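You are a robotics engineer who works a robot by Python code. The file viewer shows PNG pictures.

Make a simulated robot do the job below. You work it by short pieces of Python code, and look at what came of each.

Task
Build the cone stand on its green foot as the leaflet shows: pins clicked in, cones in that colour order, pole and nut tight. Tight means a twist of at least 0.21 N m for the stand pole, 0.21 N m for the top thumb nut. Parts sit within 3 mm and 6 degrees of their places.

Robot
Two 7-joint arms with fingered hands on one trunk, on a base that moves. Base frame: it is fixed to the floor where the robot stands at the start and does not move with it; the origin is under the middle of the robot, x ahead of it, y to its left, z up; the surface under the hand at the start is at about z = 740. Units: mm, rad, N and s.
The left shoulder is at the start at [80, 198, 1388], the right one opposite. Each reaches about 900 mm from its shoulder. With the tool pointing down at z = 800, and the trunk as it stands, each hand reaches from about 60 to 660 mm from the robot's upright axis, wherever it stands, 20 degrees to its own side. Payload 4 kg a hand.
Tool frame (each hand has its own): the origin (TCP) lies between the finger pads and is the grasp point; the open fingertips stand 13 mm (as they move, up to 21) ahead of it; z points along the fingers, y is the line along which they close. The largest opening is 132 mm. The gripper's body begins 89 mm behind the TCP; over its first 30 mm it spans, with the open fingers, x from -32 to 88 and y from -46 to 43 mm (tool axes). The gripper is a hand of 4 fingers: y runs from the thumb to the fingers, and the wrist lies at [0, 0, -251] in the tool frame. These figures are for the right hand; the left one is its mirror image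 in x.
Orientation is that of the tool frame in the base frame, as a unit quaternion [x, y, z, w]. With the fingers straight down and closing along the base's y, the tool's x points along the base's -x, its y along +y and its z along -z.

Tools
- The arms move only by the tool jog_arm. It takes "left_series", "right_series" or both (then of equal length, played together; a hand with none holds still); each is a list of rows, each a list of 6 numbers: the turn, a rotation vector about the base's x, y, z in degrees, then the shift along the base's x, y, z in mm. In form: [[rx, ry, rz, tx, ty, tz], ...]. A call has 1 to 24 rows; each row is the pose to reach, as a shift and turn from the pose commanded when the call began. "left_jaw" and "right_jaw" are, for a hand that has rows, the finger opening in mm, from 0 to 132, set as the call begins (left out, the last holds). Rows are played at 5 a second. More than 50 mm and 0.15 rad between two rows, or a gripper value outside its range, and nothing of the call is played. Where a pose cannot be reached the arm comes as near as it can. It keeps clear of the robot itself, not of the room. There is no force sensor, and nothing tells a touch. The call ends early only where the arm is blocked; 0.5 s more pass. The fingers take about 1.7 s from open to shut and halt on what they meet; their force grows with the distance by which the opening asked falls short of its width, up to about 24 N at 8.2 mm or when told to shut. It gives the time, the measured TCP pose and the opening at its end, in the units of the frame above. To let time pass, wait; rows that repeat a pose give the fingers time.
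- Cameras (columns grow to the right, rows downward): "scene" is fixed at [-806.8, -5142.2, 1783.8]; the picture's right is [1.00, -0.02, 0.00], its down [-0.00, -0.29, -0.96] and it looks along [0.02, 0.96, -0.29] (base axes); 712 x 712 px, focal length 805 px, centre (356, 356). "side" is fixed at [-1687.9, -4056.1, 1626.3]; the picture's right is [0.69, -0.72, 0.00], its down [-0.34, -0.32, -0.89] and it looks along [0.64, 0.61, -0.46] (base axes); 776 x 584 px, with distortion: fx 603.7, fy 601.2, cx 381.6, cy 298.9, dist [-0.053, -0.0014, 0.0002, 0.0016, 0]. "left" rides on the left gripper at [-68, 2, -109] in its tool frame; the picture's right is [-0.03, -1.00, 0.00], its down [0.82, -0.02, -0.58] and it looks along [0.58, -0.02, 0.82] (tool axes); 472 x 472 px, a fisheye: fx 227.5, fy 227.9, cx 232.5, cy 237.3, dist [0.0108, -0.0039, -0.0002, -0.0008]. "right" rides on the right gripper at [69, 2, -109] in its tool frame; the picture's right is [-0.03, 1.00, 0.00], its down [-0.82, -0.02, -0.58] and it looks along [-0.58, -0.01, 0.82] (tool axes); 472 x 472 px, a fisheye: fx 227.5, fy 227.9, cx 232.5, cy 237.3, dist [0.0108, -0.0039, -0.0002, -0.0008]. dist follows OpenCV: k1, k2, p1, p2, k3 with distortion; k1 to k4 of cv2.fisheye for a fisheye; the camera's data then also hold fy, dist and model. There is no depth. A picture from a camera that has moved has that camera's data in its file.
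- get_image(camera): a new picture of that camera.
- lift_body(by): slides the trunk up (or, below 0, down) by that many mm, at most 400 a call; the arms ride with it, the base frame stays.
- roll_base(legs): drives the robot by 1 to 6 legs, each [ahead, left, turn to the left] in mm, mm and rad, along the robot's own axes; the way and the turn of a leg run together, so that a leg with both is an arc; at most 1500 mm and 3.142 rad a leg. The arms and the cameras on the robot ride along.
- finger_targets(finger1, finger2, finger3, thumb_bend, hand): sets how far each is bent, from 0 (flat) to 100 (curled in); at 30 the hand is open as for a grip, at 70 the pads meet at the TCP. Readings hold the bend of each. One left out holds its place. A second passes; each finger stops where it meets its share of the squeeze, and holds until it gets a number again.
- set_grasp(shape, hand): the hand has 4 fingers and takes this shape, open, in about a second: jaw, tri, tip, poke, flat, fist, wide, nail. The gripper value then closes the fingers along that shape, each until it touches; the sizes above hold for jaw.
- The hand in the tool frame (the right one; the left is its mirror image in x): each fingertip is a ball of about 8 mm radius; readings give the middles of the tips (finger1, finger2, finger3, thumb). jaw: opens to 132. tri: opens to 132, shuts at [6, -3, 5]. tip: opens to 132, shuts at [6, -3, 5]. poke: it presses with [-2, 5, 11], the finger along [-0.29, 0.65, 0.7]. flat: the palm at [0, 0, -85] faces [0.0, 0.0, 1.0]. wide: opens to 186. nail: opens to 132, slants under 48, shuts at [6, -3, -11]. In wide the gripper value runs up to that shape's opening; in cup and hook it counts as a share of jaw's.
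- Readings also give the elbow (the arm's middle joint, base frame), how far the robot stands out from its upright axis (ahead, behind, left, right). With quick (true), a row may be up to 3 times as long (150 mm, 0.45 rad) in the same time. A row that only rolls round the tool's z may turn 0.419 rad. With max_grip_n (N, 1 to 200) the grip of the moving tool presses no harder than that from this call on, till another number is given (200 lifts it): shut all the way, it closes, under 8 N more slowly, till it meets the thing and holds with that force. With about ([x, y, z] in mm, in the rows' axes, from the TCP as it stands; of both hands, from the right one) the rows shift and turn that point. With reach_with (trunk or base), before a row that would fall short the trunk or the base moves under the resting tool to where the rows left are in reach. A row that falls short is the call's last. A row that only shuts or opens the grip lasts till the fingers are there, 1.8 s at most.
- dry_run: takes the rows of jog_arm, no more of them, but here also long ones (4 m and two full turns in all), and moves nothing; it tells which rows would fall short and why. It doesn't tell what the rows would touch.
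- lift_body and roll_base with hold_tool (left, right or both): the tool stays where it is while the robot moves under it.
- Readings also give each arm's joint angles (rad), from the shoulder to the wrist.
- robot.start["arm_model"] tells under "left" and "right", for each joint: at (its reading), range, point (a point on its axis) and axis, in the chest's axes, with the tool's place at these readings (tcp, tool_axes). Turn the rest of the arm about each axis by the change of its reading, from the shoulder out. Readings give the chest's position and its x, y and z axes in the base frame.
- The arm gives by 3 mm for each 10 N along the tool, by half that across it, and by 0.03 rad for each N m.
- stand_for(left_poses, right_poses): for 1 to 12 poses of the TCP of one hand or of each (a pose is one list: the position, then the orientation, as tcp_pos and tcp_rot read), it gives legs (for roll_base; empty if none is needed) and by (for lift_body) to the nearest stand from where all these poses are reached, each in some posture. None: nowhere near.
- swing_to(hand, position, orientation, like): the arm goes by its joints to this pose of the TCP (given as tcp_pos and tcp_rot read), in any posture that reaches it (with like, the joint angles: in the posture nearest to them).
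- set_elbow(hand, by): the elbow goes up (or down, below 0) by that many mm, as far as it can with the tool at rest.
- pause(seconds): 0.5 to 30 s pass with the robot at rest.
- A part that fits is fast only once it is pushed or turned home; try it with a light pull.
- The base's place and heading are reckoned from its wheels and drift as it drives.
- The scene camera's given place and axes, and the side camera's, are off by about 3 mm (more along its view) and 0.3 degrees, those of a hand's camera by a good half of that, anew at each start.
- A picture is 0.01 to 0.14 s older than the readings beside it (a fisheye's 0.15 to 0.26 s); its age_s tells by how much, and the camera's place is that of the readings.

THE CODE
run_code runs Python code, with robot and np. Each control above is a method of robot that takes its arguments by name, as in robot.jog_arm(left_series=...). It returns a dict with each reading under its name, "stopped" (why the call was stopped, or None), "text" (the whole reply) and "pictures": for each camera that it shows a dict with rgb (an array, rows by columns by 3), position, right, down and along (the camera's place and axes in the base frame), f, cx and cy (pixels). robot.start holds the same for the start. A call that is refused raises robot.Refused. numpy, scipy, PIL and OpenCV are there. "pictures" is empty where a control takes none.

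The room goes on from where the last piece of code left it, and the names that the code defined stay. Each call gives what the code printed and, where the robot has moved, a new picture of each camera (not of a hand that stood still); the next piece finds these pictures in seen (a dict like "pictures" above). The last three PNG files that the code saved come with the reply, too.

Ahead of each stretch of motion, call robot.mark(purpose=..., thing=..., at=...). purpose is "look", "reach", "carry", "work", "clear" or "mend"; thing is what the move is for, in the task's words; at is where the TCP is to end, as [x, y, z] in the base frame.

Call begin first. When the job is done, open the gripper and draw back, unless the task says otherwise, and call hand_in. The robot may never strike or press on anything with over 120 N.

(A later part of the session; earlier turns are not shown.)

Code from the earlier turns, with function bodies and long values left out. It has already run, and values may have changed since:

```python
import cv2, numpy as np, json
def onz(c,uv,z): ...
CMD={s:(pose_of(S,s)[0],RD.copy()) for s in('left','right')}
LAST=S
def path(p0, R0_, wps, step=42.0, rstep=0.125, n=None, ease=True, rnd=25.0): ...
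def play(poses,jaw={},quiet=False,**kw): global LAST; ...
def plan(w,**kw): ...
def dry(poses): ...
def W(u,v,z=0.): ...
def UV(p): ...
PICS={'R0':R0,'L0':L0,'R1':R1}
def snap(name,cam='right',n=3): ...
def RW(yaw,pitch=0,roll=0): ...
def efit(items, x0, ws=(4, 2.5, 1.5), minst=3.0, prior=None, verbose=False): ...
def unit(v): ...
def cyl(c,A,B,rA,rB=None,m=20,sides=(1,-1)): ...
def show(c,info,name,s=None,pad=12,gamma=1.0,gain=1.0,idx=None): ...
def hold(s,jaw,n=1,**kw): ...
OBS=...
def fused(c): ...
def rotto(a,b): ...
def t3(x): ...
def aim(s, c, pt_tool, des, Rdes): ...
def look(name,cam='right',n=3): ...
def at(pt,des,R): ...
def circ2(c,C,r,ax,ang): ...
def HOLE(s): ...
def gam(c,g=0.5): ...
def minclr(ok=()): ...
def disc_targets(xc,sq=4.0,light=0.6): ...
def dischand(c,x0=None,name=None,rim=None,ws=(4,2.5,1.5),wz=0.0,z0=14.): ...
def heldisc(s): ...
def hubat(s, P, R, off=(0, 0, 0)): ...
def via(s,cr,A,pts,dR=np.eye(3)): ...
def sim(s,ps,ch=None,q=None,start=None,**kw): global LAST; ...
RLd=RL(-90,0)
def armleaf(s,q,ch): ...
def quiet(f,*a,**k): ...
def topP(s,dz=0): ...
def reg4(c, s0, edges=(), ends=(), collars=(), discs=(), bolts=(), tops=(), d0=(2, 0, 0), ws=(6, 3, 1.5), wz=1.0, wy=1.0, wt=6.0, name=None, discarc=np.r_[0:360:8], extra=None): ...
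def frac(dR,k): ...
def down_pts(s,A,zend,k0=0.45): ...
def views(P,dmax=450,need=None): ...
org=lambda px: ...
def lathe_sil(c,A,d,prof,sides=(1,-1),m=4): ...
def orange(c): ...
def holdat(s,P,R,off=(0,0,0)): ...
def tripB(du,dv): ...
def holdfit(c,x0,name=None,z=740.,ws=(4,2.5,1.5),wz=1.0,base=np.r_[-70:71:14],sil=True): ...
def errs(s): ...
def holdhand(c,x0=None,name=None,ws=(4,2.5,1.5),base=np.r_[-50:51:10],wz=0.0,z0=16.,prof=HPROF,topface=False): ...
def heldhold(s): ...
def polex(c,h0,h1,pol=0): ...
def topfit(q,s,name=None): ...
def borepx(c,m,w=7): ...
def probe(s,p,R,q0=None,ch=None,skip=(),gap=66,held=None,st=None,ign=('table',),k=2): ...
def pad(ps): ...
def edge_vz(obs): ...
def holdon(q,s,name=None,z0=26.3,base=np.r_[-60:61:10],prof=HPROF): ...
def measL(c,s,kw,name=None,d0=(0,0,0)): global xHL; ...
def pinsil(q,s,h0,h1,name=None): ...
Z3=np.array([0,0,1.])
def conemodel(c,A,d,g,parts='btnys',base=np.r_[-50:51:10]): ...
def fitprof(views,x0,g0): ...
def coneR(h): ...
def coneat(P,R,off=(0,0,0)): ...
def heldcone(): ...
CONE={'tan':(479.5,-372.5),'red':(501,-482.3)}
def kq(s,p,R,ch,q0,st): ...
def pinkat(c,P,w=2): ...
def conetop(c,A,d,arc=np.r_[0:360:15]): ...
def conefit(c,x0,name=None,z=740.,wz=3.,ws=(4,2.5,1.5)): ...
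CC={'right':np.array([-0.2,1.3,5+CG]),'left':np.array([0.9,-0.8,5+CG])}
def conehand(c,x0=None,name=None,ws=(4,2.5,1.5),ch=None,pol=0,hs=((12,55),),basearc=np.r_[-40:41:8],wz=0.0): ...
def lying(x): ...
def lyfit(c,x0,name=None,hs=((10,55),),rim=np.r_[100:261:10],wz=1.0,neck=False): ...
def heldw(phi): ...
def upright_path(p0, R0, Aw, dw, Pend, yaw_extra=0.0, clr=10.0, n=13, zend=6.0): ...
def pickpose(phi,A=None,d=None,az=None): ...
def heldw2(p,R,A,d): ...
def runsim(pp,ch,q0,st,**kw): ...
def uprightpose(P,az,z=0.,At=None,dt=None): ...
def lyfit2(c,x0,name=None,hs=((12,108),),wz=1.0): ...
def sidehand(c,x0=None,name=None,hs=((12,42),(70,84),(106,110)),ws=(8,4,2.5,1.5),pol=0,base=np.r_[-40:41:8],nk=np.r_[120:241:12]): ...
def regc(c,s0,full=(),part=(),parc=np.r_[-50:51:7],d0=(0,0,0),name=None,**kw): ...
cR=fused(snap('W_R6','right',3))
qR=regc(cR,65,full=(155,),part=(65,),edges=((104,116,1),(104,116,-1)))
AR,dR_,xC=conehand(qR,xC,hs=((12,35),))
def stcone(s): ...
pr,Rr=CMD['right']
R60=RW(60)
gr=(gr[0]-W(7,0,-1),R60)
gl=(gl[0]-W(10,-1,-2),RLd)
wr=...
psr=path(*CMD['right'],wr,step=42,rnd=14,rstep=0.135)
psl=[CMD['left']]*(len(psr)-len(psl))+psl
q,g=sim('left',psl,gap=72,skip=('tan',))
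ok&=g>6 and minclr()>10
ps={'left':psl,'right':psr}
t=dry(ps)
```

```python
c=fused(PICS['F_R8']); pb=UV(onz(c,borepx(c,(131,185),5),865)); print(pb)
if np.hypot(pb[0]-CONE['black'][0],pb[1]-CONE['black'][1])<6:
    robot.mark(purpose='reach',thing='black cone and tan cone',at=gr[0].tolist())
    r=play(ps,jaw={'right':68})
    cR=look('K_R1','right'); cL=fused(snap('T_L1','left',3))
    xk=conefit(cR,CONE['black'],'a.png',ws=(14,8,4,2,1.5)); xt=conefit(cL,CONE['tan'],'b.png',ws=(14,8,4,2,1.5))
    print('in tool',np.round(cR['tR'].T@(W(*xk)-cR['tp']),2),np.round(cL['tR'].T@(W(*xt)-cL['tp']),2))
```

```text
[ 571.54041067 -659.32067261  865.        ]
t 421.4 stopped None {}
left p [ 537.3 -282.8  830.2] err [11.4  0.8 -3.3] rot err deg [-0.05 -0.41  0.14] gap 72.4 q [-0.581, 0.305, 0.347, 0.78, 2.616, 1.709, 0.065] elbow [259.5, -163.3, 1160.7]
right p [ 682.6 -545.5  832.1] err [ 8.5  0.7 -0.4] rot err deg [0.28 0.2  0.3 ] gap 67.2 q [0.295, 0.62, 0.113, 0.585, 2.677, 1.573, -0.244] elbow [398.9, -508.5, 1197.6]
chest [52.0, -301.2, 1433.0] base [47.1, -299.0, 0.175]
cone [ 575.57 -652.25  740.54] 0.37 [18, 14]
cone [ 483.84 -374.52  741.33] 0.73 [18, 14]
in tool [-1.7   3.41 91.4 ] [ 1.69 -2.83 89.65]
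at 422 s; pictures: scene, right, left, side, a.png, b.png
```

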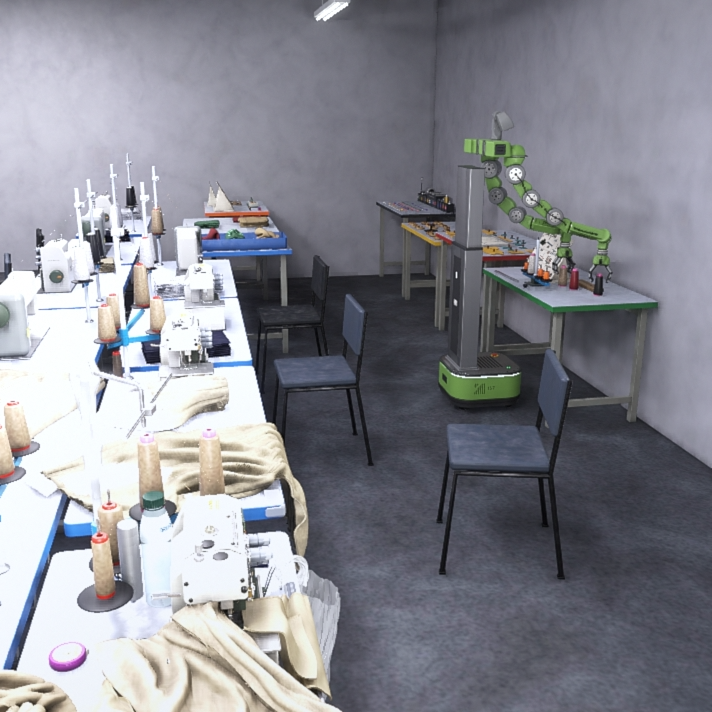

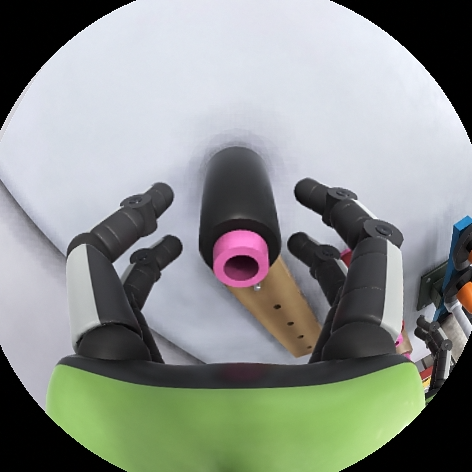

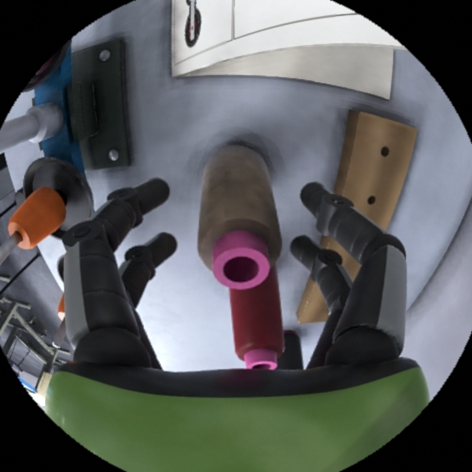

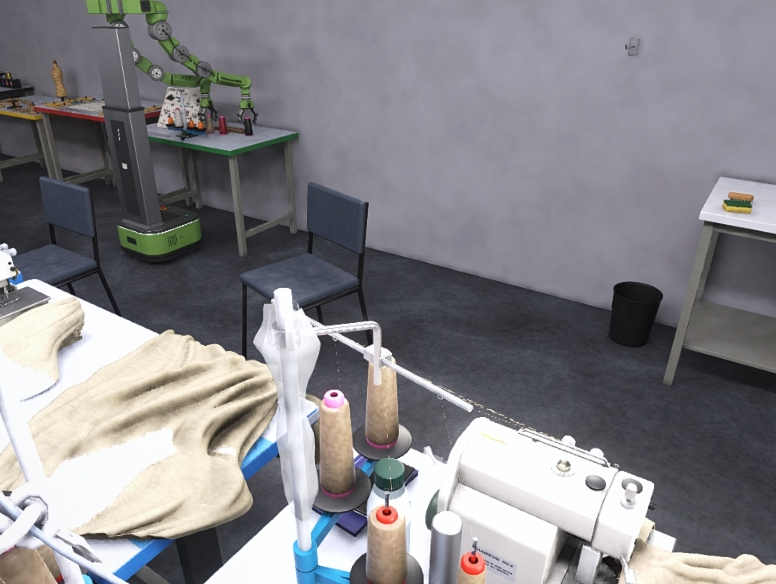

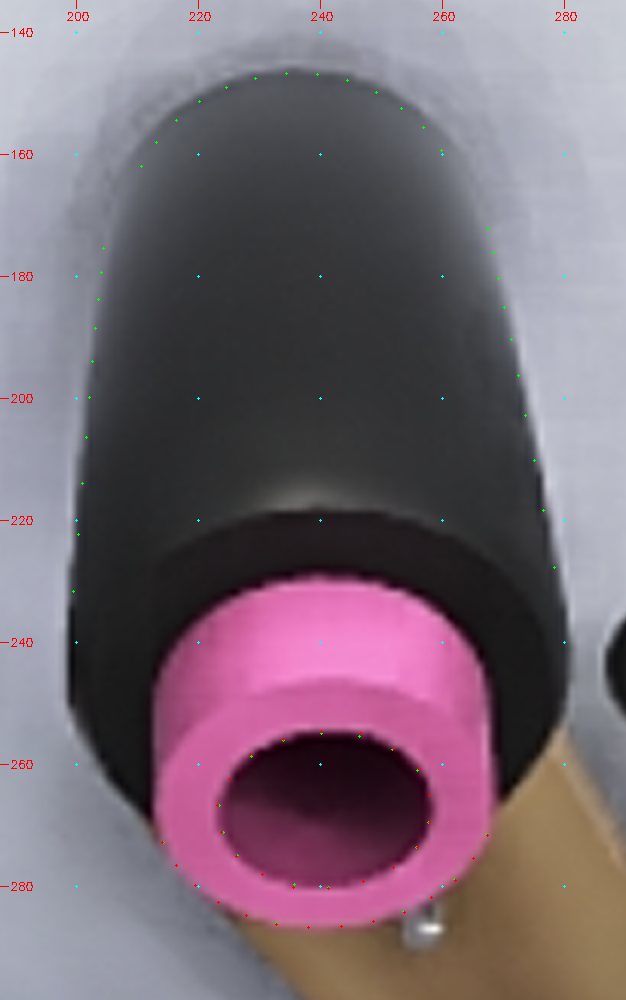

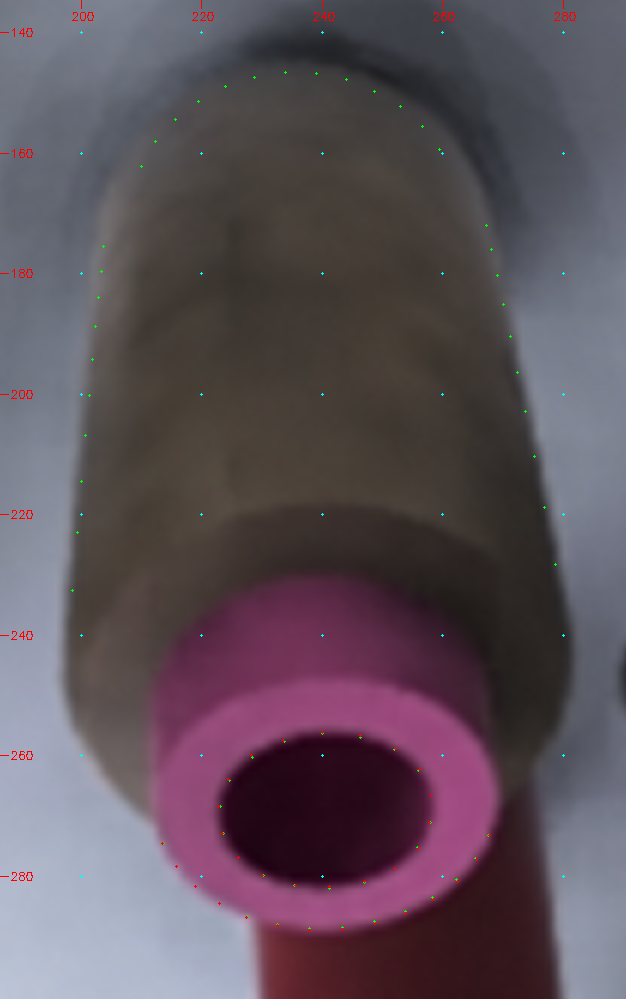

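```python
gr=aim('right',cR,CC['right']*[0.4,1,1],W(*xk),R60); gl=aim('left',cL,np.array([0.6,-0.8,90.5]),W(*xt),RLd)
print(UV(gr[0]-CMD['right'][0]),UV(gl[0]-CMD['left'][0]))
r=play({'right':[gr]*5,'left':[gl]*5},jaw={'right':10,'left':10})
print(r['right_fingertips'],r['right_bend'],r['left_fingertips'],r['left_bend'])
cR=fused(snap('K_R2','right',2)); cL=fused(snap('T_L2','left',2))
A,d,xK=conehand(cR,hs=((12,35),),ws=(6,4,2.5,1.5)); A,d,xT=conehand(cL,hs=((12,35),),ws=(6,4,2.5,1.5))
if max(r['right_finger_gap'],r['left_finger_gap'])<32 and min(r['right_finger_gap'],r['left_finger_gap'])>18:
    robot.mark(purpose='carry',thing='black cone to the inner right pin, tan cone to the outer left pin',at=(HOLE(-65)+[0,0,105]).tolist())
    r=play({s:[(CMD[s][0]+[0,0,z],CMD[s][1]) for z in(3,8)] for s in('left','right')})
    cR=look('K_R3','right'); cL=fused(snap('T_L3','left',3)); print(LAST['right_fingertips'],LAST['left_fingertips'])
    A,d,xK2=conehand(cR,xK,hs=((12,35),),name='a.png'); print(np.round(UV(A),1)); A,d,xT2=conehand(cL,xT,hs=((12,35),),name='b.png'); print(np.round(UV(A),1))
```

```text
[-0.98298738  3.13661451  0.11527833] [ 2.52808403 -1.2320953   0.86496575]
t 423.5 stopped None {}
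right p [ 681.2 -543.2  830.3] err [ 8.6  0.1 -2.3] rot err deg [-0.04  0.15  0.1 ] gap 26.6 q [0.288, 0.595, 0.127, 0.607, 2.669, 1.58, -0.23] elbow [391.6, -506.4, 1192.8]
left p [ 540.3 -283.3  831.4] err [11.7  1.1 -3. ] rot err deg [ 0.11 -0.15  0.24] gap 25.5 q [-0.579, 0.328, 0.337, 0.757, 2.616, 1.712, 0.061] elbow [265.5, -167.1, 1163.3]
chest [54.0, -302.0, 1432.9] base [47.1, -299.1, 0.175]
[[19.0, 18.2, 4.1], [-18.0, 18.3, 3.4], [-17.8, -19.5, 4.8], [19.2, -19.6, 4.2]] [64.0, 64.0, 64.0, 62.0] [[-18.0, 18.4, 3.7], [17.8, 18.6, 4.0], [17.1, -19.3, 3.2], [-19.0, -19.2, 4.4]] [64.0, 64.0, 64.0, 62.0]
cone in tool [-0.18, 2.09, 89.26, 0.15, -0.8] rms 0.3 [18, 14, 10, 11]
cone in tool [-2.64, -0.51, 87.33, 1.06, -0.47] rms 0.36 [18, 14, 17, 3]
t 425.2 stopped None {}
left p [ 539.6 -284.3  839. ] err [11.   0.1 -3.4] rot err deg [ 0.11 -0.15  0.24] gap 25.7 q [-0.579, 0.311, 0.363, 0.777, 2.601, 1.749, 0.045] elbow [262.0, -164.6, 1162.0]
right p [ 679.8 -543.   839.1] err [ 7.2  0.3 -1.5] rot err deg [-0.04  0.15  0.1 ] gap 26.6 q [0.284, 0.553, 0.171, 0.648, 2.646, 1.635, -0.25] elbow [384.8, -506.1, 1189.6]
chest [52.9, -301.4, 1432.9] base [47.1, -299.1, 0.175]
[[19.0, 18.2, 4.1], [-18.0, 18.3, 3.4], [-18.3, -18.6, 4.4], [19.0, -17.9, 4.0]] [[-18.0, 18.4, 3.7], [17.8, 18.6, 4.0], [17.1, -19.3, 3.2], [-19.1, -18.1, 4.2]]
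cone in tool [0.5, 0.87, 88.98, -0.26, 0.12] rms 0.28 [18, 14, 14, 11]
[ 574.2 -652.5  750.4]
cone in tool [-0.15, -2.31, 88.08, 0.39, 0.64] rms 0.28 [18, 14, 7, 9]
[ 484.7 -373.9  751. ]
at 426 s; pictures: scene, right, left, side, a.png, b.png
```

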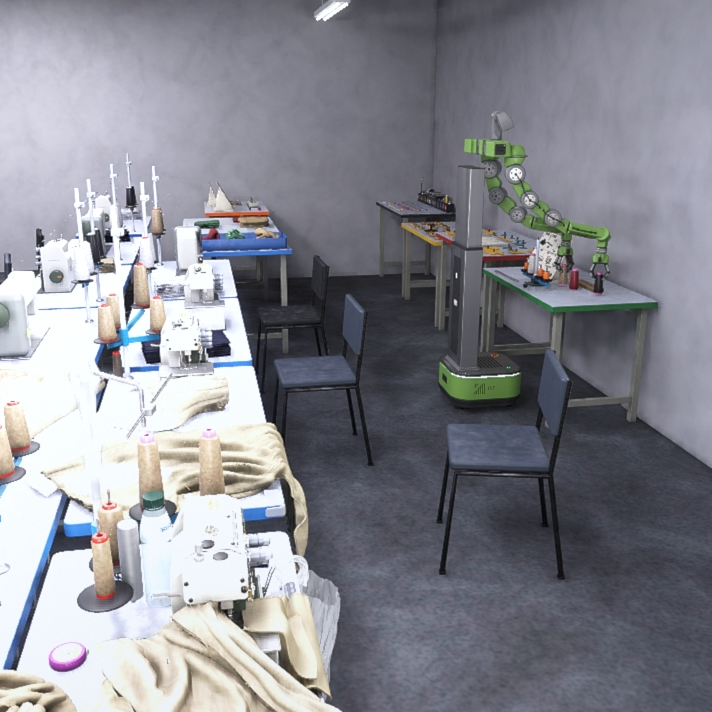

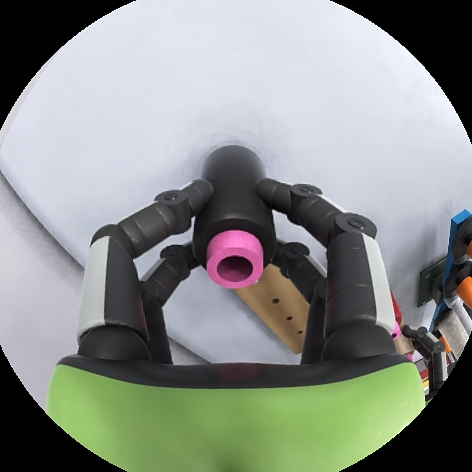

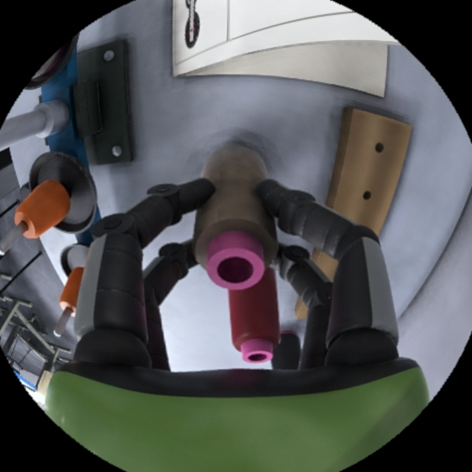

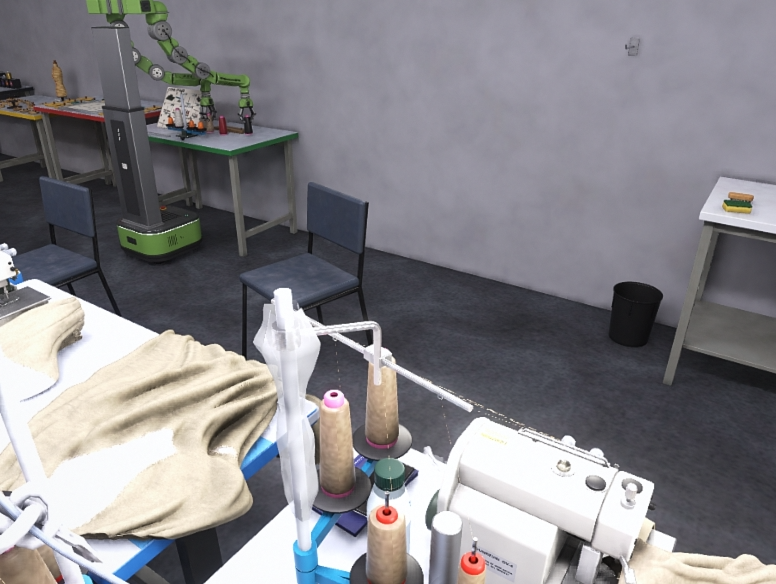

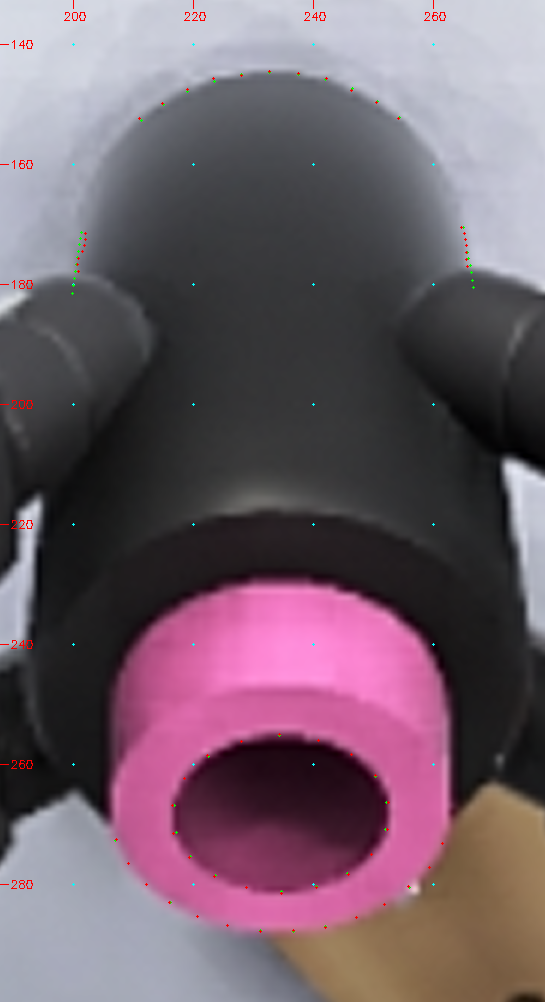

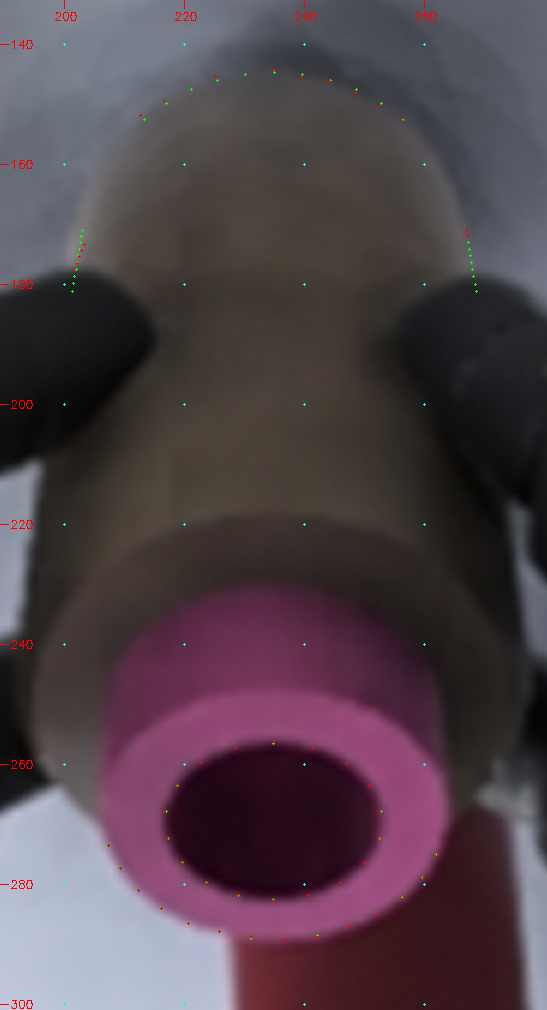

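```python
for k in('tan','black'): OBS.pop(k,None)
pr,Rr=CMD['right']; pl,Rl=CMD['left']
gr=at(xK2[:3],topP(-65,14),R60); gr=(gr[0]-W(5.5,0,-1.5),R60)
gl=at(xT2[:3],topP(155,14),RLd); gl=(gl[0]-W(10.5,-1,-3),RLd)
wr=[(pr+W(-8,0,85),Rr),(W(500,-600,980),R60),(W(400,-430,984),RW(66)),(W(340,-392,984),RW(66)),gr]
wl=[(pl+W(-8,0,70),Rl),(W(440,-335,968),RLd),(W(436,-200,984),RLd),(W(385,-140,985),RLd),gl]
ps=plan({'left':wl,'right':wr},step=41,rnd=15)
q,g=sim('right',ps['right'],gap=34,held=heldcone()); ok=g>6 and minclr(('table','held/p-65'))>14
q,g=sim('left',ps['left'],gap=34,held=heldcone()); ok&=g>6 and minclr(('table','held/p155'))>14
print([round(np.linalg.norm(a[0]-b[0])) for a,b in zip(ps['left'],ps['right'])])
t=dry(ps); print(t[:30],ok)
if ok and t.startswith('every row'):
    r=play(ps)
    cR=look('K_R4','right'); cL=fused(snap('T_L4','left',3))
    qR=regc(cR,-65,full=(-155,),part=(-65,),edges=((-116,-104,1),(-116,-104,-1)),name='a.png',d0=(1.5,0,0))
    AR,dR_,xK=conehand(qR,xK2,hs=((12,35),),basearc=()); print('off',np.round(UV(AR-HOLE(-65)),2),'tilt',np.round(np.degrees(UV(dR_))[:2],2))
    qL=regc(cL,155,part=(155,),name='b.png',d0=(1.5,-1.3,0),parc=np.r_[-70:71:7],wz=3)
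    AL,dL,xT=conehand(qL,xT2,hs=((12,35),)); print('off',np.round(UV(AL-HOLE(155)),2),'tilt',np.round(np.degrees(UV(dL))[:2],2))
```

```text
right body gap [179, 165, 146, 119, 94, 72, 52, 36, 32, 42, 54, 68, 73]
rows 13 clear: [('held/p-65', 11, 11), ('held/table', 14, 0), ('hand/pole', 22, 12), ('held/red', 25, 7), ('held/pole', 26, 12), ('held/p-155', 31, 10)]
qmin [-0.5  -0.61  0.28  0.75  2.05  1.77 -0.62  0.01] qmax [ 0.29  0.45  0.97  1.67  2.59  2.63 -0.07  0.03] end [-0.5  -0.59  0.91  1.67  2.05  2.63 -0.07  0.01]
left body gap [108, 101, 93, 85, 77, 69, 60, 50, 40, 33, 26, 29, 32]
rows 13 clear: [('held/p155', 11, 12), ('held/table', 15, 0), ('hand/pole', 20, 5), ('held/cwhite', 38, 12), ('arm/pole', 39, 0), ('held/h155', 40, 12)]
qmin [-0.59 -0.89  0.45  0.86  2.21  1.86 -0.82  0.01] qmax [-0.11  0.22  1.19  1.62  2.55  2.44 -0.    0.02] end [-0.15 -0.89  1.16  1.62  2.22  2.42 -0.77  0.01]
[296, 296, 294, 287, 286, 283, 280, 279, 276, 269, 265, 235, 221]
every row is in reach
left fin True
t 428.8 stopped None {}
left p [355.6 -83.6 982.2] err [10.9  3.6 -2.6] rot err deg [ 0.03 -0.32  0.14] gap 25.8 q [-0.145, -0.829, 1.124, 1.606, 2.208, 2.431, -0.782] elbow [55.2, -91.9, 1171.0]
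right p [ 393.  -302.9  984.4] err [5.6 0.7 0.2] rot err deg [-0.07  0.09  0.21] gap 26.6 q [-0.485, -0.557, 0.888, 1.663, 2.037, 2.651, -0.105] elbow [163.2, -482.3, 1143.3]
chest [50.3, -300.0, 1432.7] base [47.1, -299.1, 0.175]
reg right [2.91, 0.55, -1.89, 0.19, -0.0, -0.03] rms 0.45 [8, 34, 8]
cone in tool [1.99, 1.08, 88.82, -1.02, 0.09] rms 0.43 [18, 14, 16]
off [ -2.17   0.91 113.14] tilt [0.54 0.74]
reg left [0.47, -1.78, -0.0, 0.15, -0.0, 0.0] rms 0.13 [21]
cone in tool [-1.41, -1.57, 87.69, 0.78, 0.23] rms 0.43 [18, 13, 15, 9]
off [  0.73   4.42 110.67] tilt [-0.36 -0.78]
at 429 s; pictures: scene, right, left, side, a.png, b.png
```

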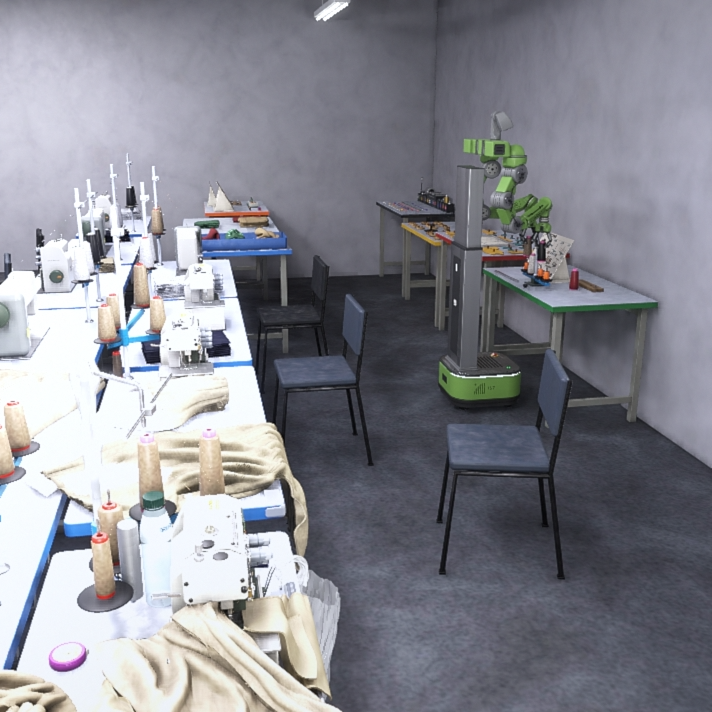

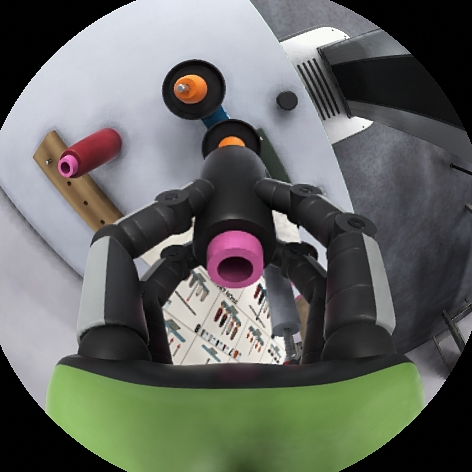

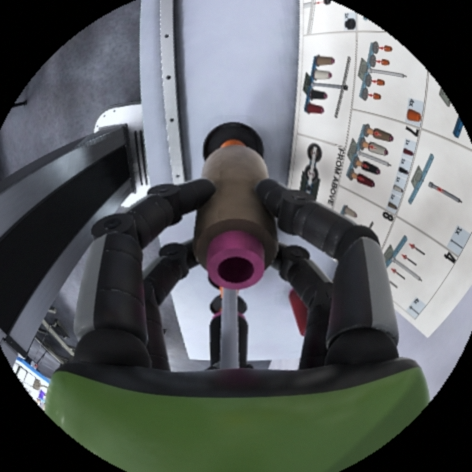

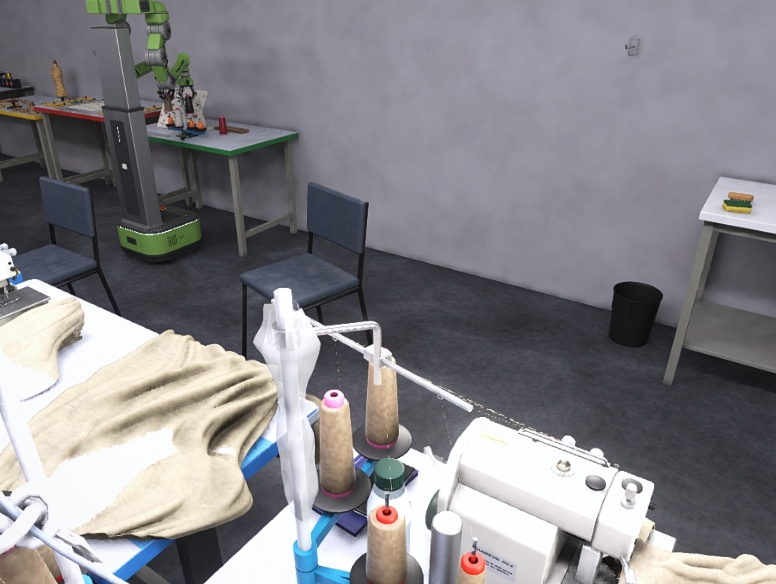

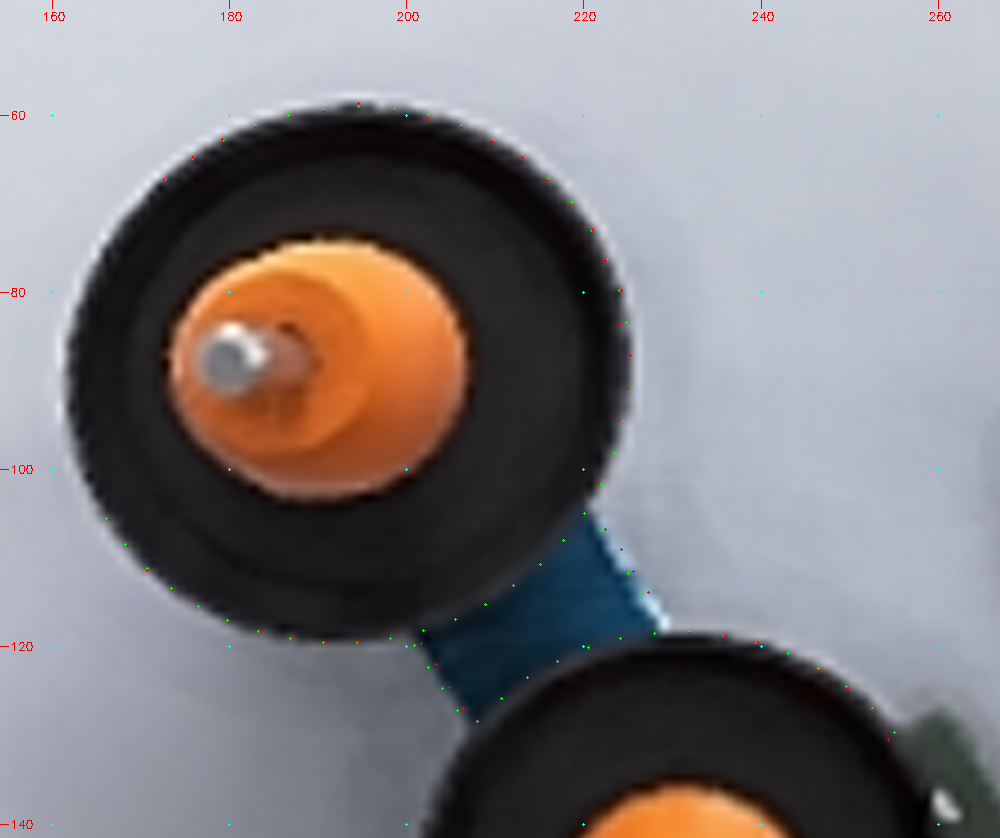

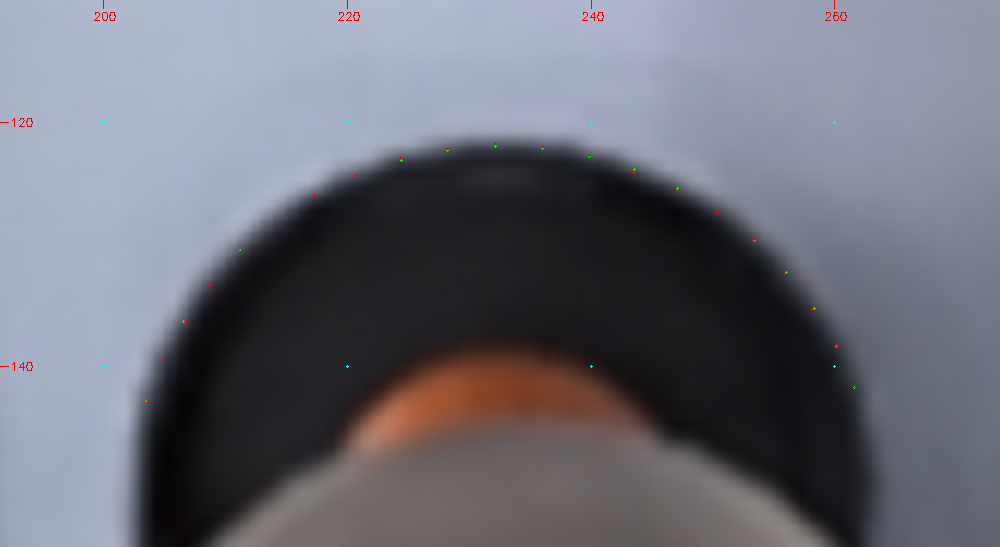

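```python
psr=via('right',qR,AR,[HOLE(-65)+[0,0,z] for z in(100,80,59,42,29,21,16,12.7)],frac(rotto(dR_,Z3),0.6))
psl=via('left',qL,AL,[HOLE(155)+[0,0,z] for z in(99,79,58,41,28,20,15,11.3)],frac(rotto(dL,Z3),0.6))
q,g=sim('right',psr,gap=34,skip=('p-65','h-65','disc-65')); ok=g>6 and minclr()>8
q,g=sim('left',psl,gap=34,skip=('p155','h155','disc155')); ok&=g>6 and minclr()>8
if ok:
    r=play({'right':psr,'left':psl})
    cR=look('K_R5','right'); cL=fused(snap('T_L5','left',3))
    qR=regc(cR,-65,full=(-155,),part=(-65,),edges=((-116,-104,1),(-116,-104,-1)),name='a.png',d0=(1.5,0,0))
    AR,dR_,xK=conehand(qR,xK,hs=((12,35),),basearc=()); print('off',np.round(UV(AR-HOLE(-65)),2),'tilt',np.round(np.degrees(UV(dR_))[:2],2))
    qL=regc(cL,155,part=(155,),name='b.png',d0=(1.5,-1.3,0),parc=np.r_[-70:71:7],wz=3)
    AL,dL,xT=conehand(qL,xT,hs=((12,35),)); print('off',np.round(UV(AL-HOLE(155)),2),'tilt',np.round(np.degrees(UV(dL))[:2],2))
```

```text
right body gap [71, 71, 71, 71, 71, 71, 71, 71]
rows 8 clear: [('hand/pole', 12, 3), ('hand/h-155', 45, 7), ('hand/p-155', 45, 7), ('hand/cwhite', 58, 7), ('hand/disc-155', 70, 7), ('arm/pole', 70, 7)]
qmin [-0.48 -0.54  0.51  1.66  2.1   2.17 -0.04  0.  ] qmax [-0.48 -0.43  0.81  1.71  2.39  2.57  0.25  0.02] end [-0.48 -0.43  0.51  1.66  2.39  2.17  0.25  0.  ]
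left body gap [33, 33, 33, 33, 33, 34, 33, 33]
rows 8 clear: [('hand/cwhite', 36, 3), ('hand/h65', 54, 7), ('hand/p65', 58, 7), ('hand/disc65', 75, 7), ('hand/pole', 95, 3), ('hand/leaf', 121, 7)]
qmin [-0.16 -0.84  0.81  1.56  2.24  2.06 -0.75  0.  ] qmax [-0.16 -0.7   1.09  1.63  2.45  2.4  -0.53  0.01] end [-0.16 -0.7   0.81  1.56  2.45  2.06 -0.53  0.  ]
t 431.4 stopped None {}
right p [ 395.7 -303.1  885.5] err [6.3 1.8 1.7] rot err deg [-0.02  0.16  0.21] gap 26.7 q [-0.476, -0.393, 0.485, 1.67, 2.381, 2.187, 0.225] elbow [149.8, -490.0, 1112.7]
left p [355.9 -90.3 884.7] err [11.   0.6 -0.7] rot err deg [ 0.03 -0.33  0.14] gap 26.2 q [-0.155, -0.665, 0.792, 1.553, 2.45, 2.068, -0.538] elbow [49.2, -91.2, 1138.6]
chest [48.9, -299.5, 1432.6] base [47.1, -299.1, 0.175]
reg right [2.83, 0.12, -0.18, 0.45, -0.0, -0.04] rms 0.31 [7, 35, 9]
cone in tool [4.49, 0.12, 87.99, -1.97, 0.49] rms 0.19 [18, 14, 19]
off [ 0.19 -2.35 13.64] tilt [0.4  1.41]
reg left [0.37, -2.31, -0.01, 0.15, -0.0, -0.0] rms 0.1 [21]
cone in tool [-1.2, -2.27, 87.83, 0.83, 0.43] rms 0.36 [18, 14, 11, 11]
off [-0.11 -1.66 13.37] tilt [-0.34 -0.33]
at 432 s; pictures: scene, right, left, side, a.png, b.png
```

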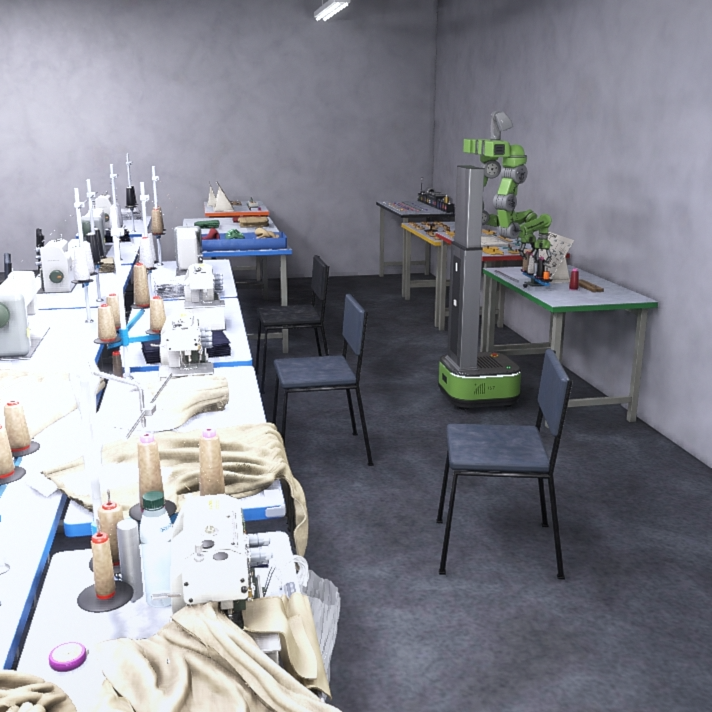

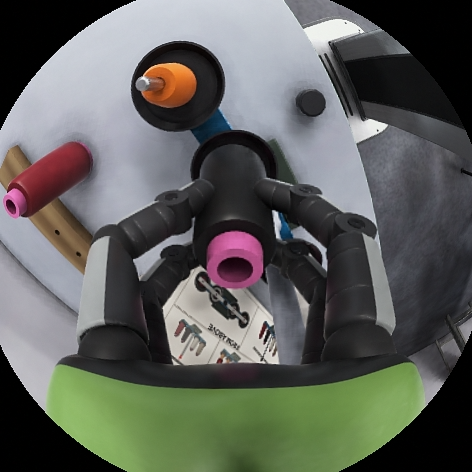

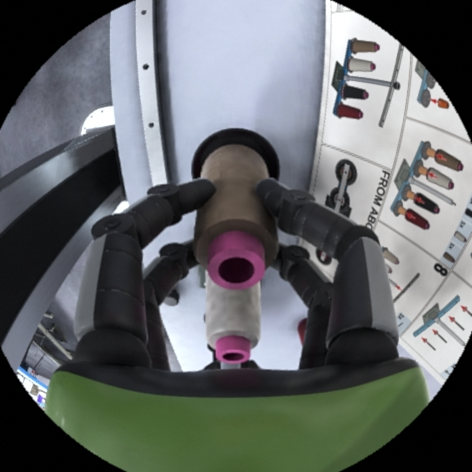

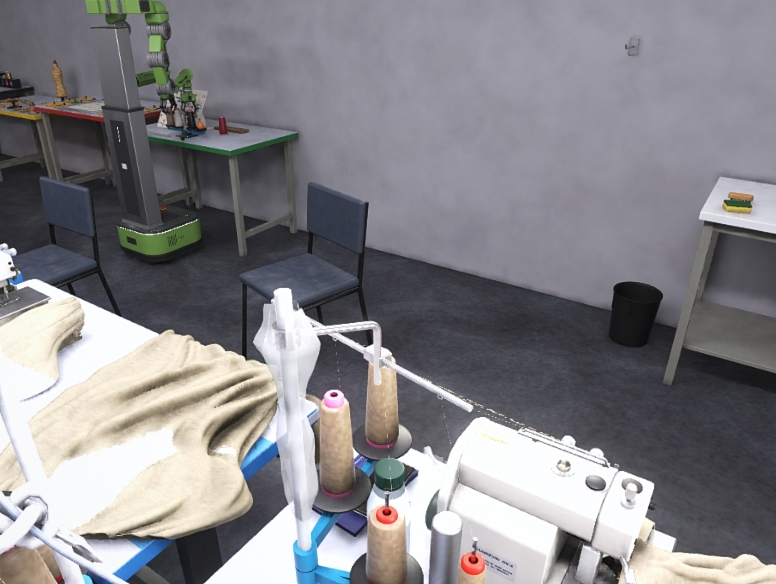

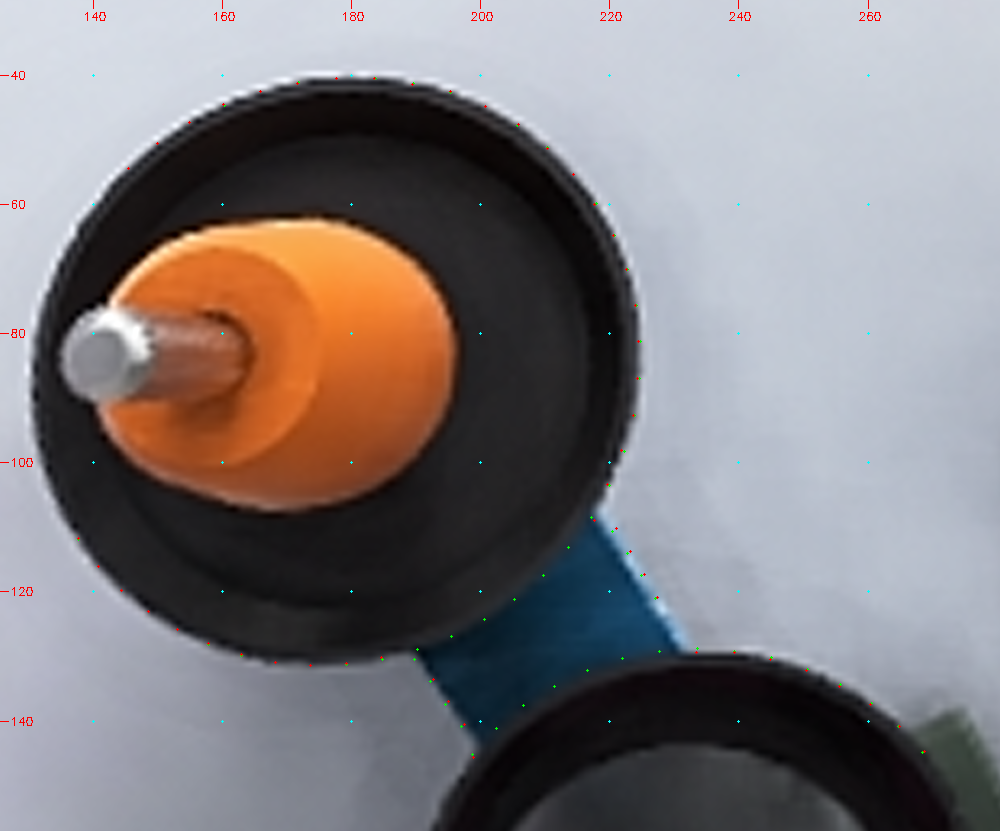

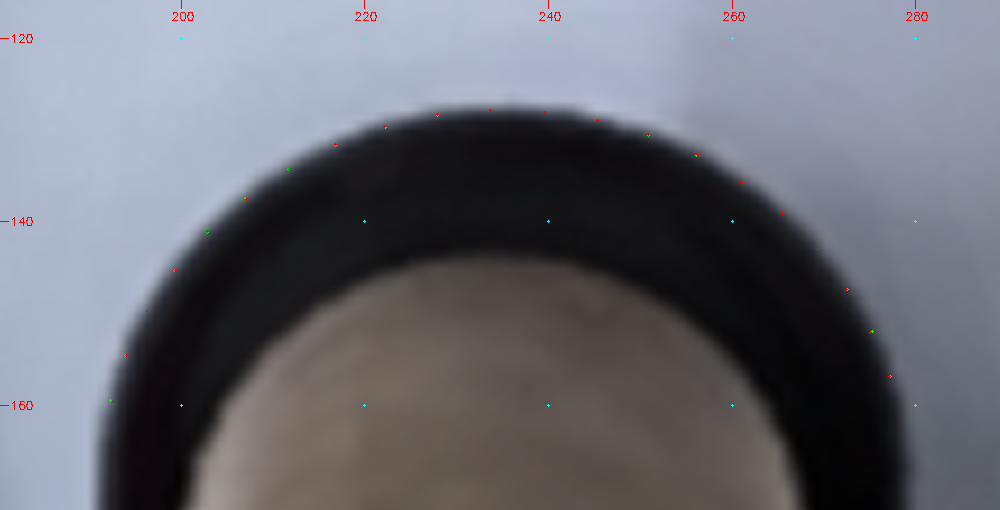

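```python
def coneon(q,s,name=None,gm=0.6,basearc=np.r_[-50:51:7],hs=((12,35),),z0=12.6,wz=3.):
    g=gam(q,gm); A=lambda x:HOLE(s)+W(*x[:3]); d=lambda x:unit(W(x[3],x[4],57.3))
    it=conetop(q,A,d)
    for h0,h1 in hs: it.append((g,(lambda h0,h1:lambda x:cyl(g,A(x)+h0*d(x),A(x)+h1*d(x),coneR(h0),coneR(h1),m=10))(h0,h1),None,0))
    if len(basearc): it.append((g,lambda x:circ2(g,A(x)+9.5*d(x),27.9,d(x),basearc),None,0))
    x,i=efit(it,[0,0,z0,0,0],ws=(8,4,2.5,1.5),minst=1.5,prior=lambda x:[wz*(x[2]-z0),.02*x[3],.02*x[4]]); print('cone on',s,np.round(x,2).tolist(),'rms',round(i['rms'],2),i['n'])
    if name: show(g,i,name,s=6)
    return x
coneon(qR,-65,'a.png'); coneon(qL,155,'b.png'); coneon(regc(fused(PICS['W_R6']),65,full=(155,),part=(65,),edges=((104,116,1),(104,116,-1))),65)
```

```text
cone on -65 [1.58, -0.12, 12.87, -0.07, 0.67] rms 0.41 [18, 14, 16, 15]
cone on 155 [-0.12, -1.56, 13.03, -0.33, -0.54] rms 0.38 [18, 14, 8, 15]
reg right [1.62, -0.78, 0.5, 0.4, -0.01, -0.01] rms 0.38 [8, 36, 12]
cone on 65 [0.54, -0.19, 12.75, 0.21, -0.08] rms 0.54 [18, 14, 20, 15]
at 432 s; pictures: a.png, b.png
```

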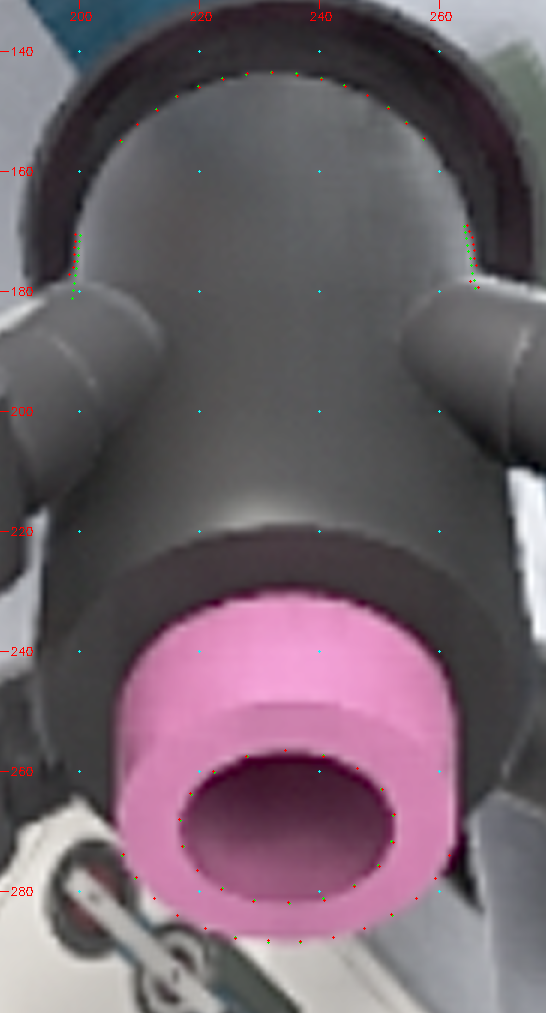

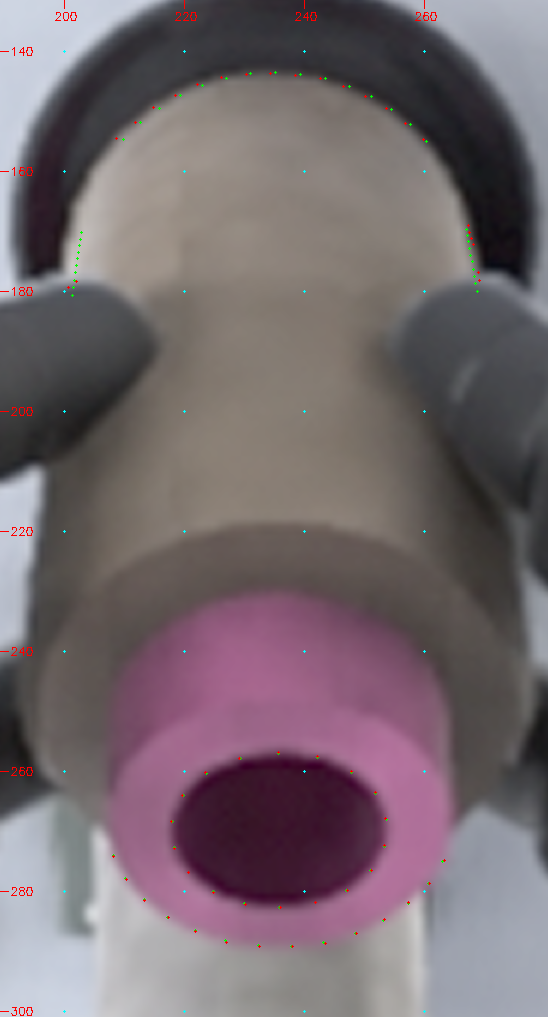

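```python
pr,Rr=CMD['right']; pl,Rl=CMD['left']
ps={'right':[(pr+W(-0.5,0,3),Rr),(pr+W(-1.4,-0.4,3),Rr),(pr+W(-1.4,-0.4,1.2),Rr)],'left':[(pl+W(0,0.6,3),Rl),(pl+W(0.3,1.9,3),Rl),(pl+W(0.3,1.9,1.2),Rl)]}
r=play(ps)
cR=look('K_R6','right'); cL=fused(snap('T_L6','left',3))
def chk():
    global qR,qL
    qR=regc(cR,-65,full=(-155,),part=(-65,),edges=((-116,-104,1),(-116,-104,-1)),d0=(1.5,0,0)); qL=regc(cL,155,part=(155,),d0=(1.5,-1.3,0),parc=np.r_[-70:71:7],wz=3)
    return coneon(qR,-65),coneon(qL,155)
a,b=chk()
if max(np.hypot(*a[:2]),np.hypot(*b[:2]))<1.7:
    robot.mark(purpose='clear',thing='black cone and tan cone',at=pr.tolist())
    r=play({'right':[CMD['right']],'left':[CMD['left']]},jaw={'right':60,'left':56})
    cR=fused(snap('K_R7','right',3)); cL=fused(snap('T_L7','left',3)); chk()
```

```text
t 433.8 stopped None {}
right p [ 395.1 -303.3  885.2] err [7.1 2.2 0.2] rot err deg [0.17 0.29 0.21] gap 26.9 q [-0.469, -0.396, 0.487, 1.672, 2.382, 2.189, 0.218] elbow [150.0, -489.0, 1109.6]
left p [355.3 -87.9 885.4] err [10.4  1.1 -1.2] rot err deg [-0.05 -0.42  0.14] gap 26.4 q [-0.148, -0.665, 0.792, 1.555, 2.452, 2.068, -0.545] elbow [48.1, -91.5, 1140.3]
chest [49.3, -299.2, 1432.5] base [47.1, -299.0, 0.175]
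reg right [2.48, 0.69, -0.98, 0.48, -0.0, -0.04] rms 0.33 [7, 35, 9]
reg left [0.89, -1.34, -0.01, 0.15, -0.0, 0.0] rms 0.1 [21]
cone on -65 [1.19, -1.08, 12.76, 0.11, 0.46] rms 0.43 [18, 14, 17, 15]
cone on 155 [0.43, -0.18, 13.17, -0.72, -0.41] rms 0.41 [18, 14, 7, 15]
t 436.5 stopped None {}
right p [ 395.4 -304.1  883.9] err [ 7.4  1.4 -1.1] rot err deg [0.01 0.32 0.21] gap 59.5 q [-0.469, -0.398, 0.483, 1.674, 2.384, 2.182, 0.222] elbow [150.8, -491.1, 1113.0]
left p [358.  -88.4 883.1] err [13.1  0.6 -3.5] rot err deg [ 0.01 -0.17  0.14] gap 56.6 q [-0.154, -0.663, 0.789, 1.552, 2.454, 2.063, -0.538] elbow [50.8, -93.8, 1138.3]
chest [50.2, -299.1, 1433.7] base [47.1, -299.1, 0.175]
reg right [1.98, 0.58, -0.54, 0.53, -0.0, -0.03] rms 0.25 [7, 35, 9]
reg left [2.72, -1.68, -0.01, 0.15, -0.0, 0.0] rms 0.11 [21]
cone on -65 [1.24, -1.03, 13.0, 0.24, 0.11] rms 0.47 [18, 14, 20, 15]
cone on 155 [0.29, -0.1, 12.86, -0.41, -0.54] rms 0.31 [18, 14, 4, 15]
at 436 s; pictures: scene, right, left, side
```

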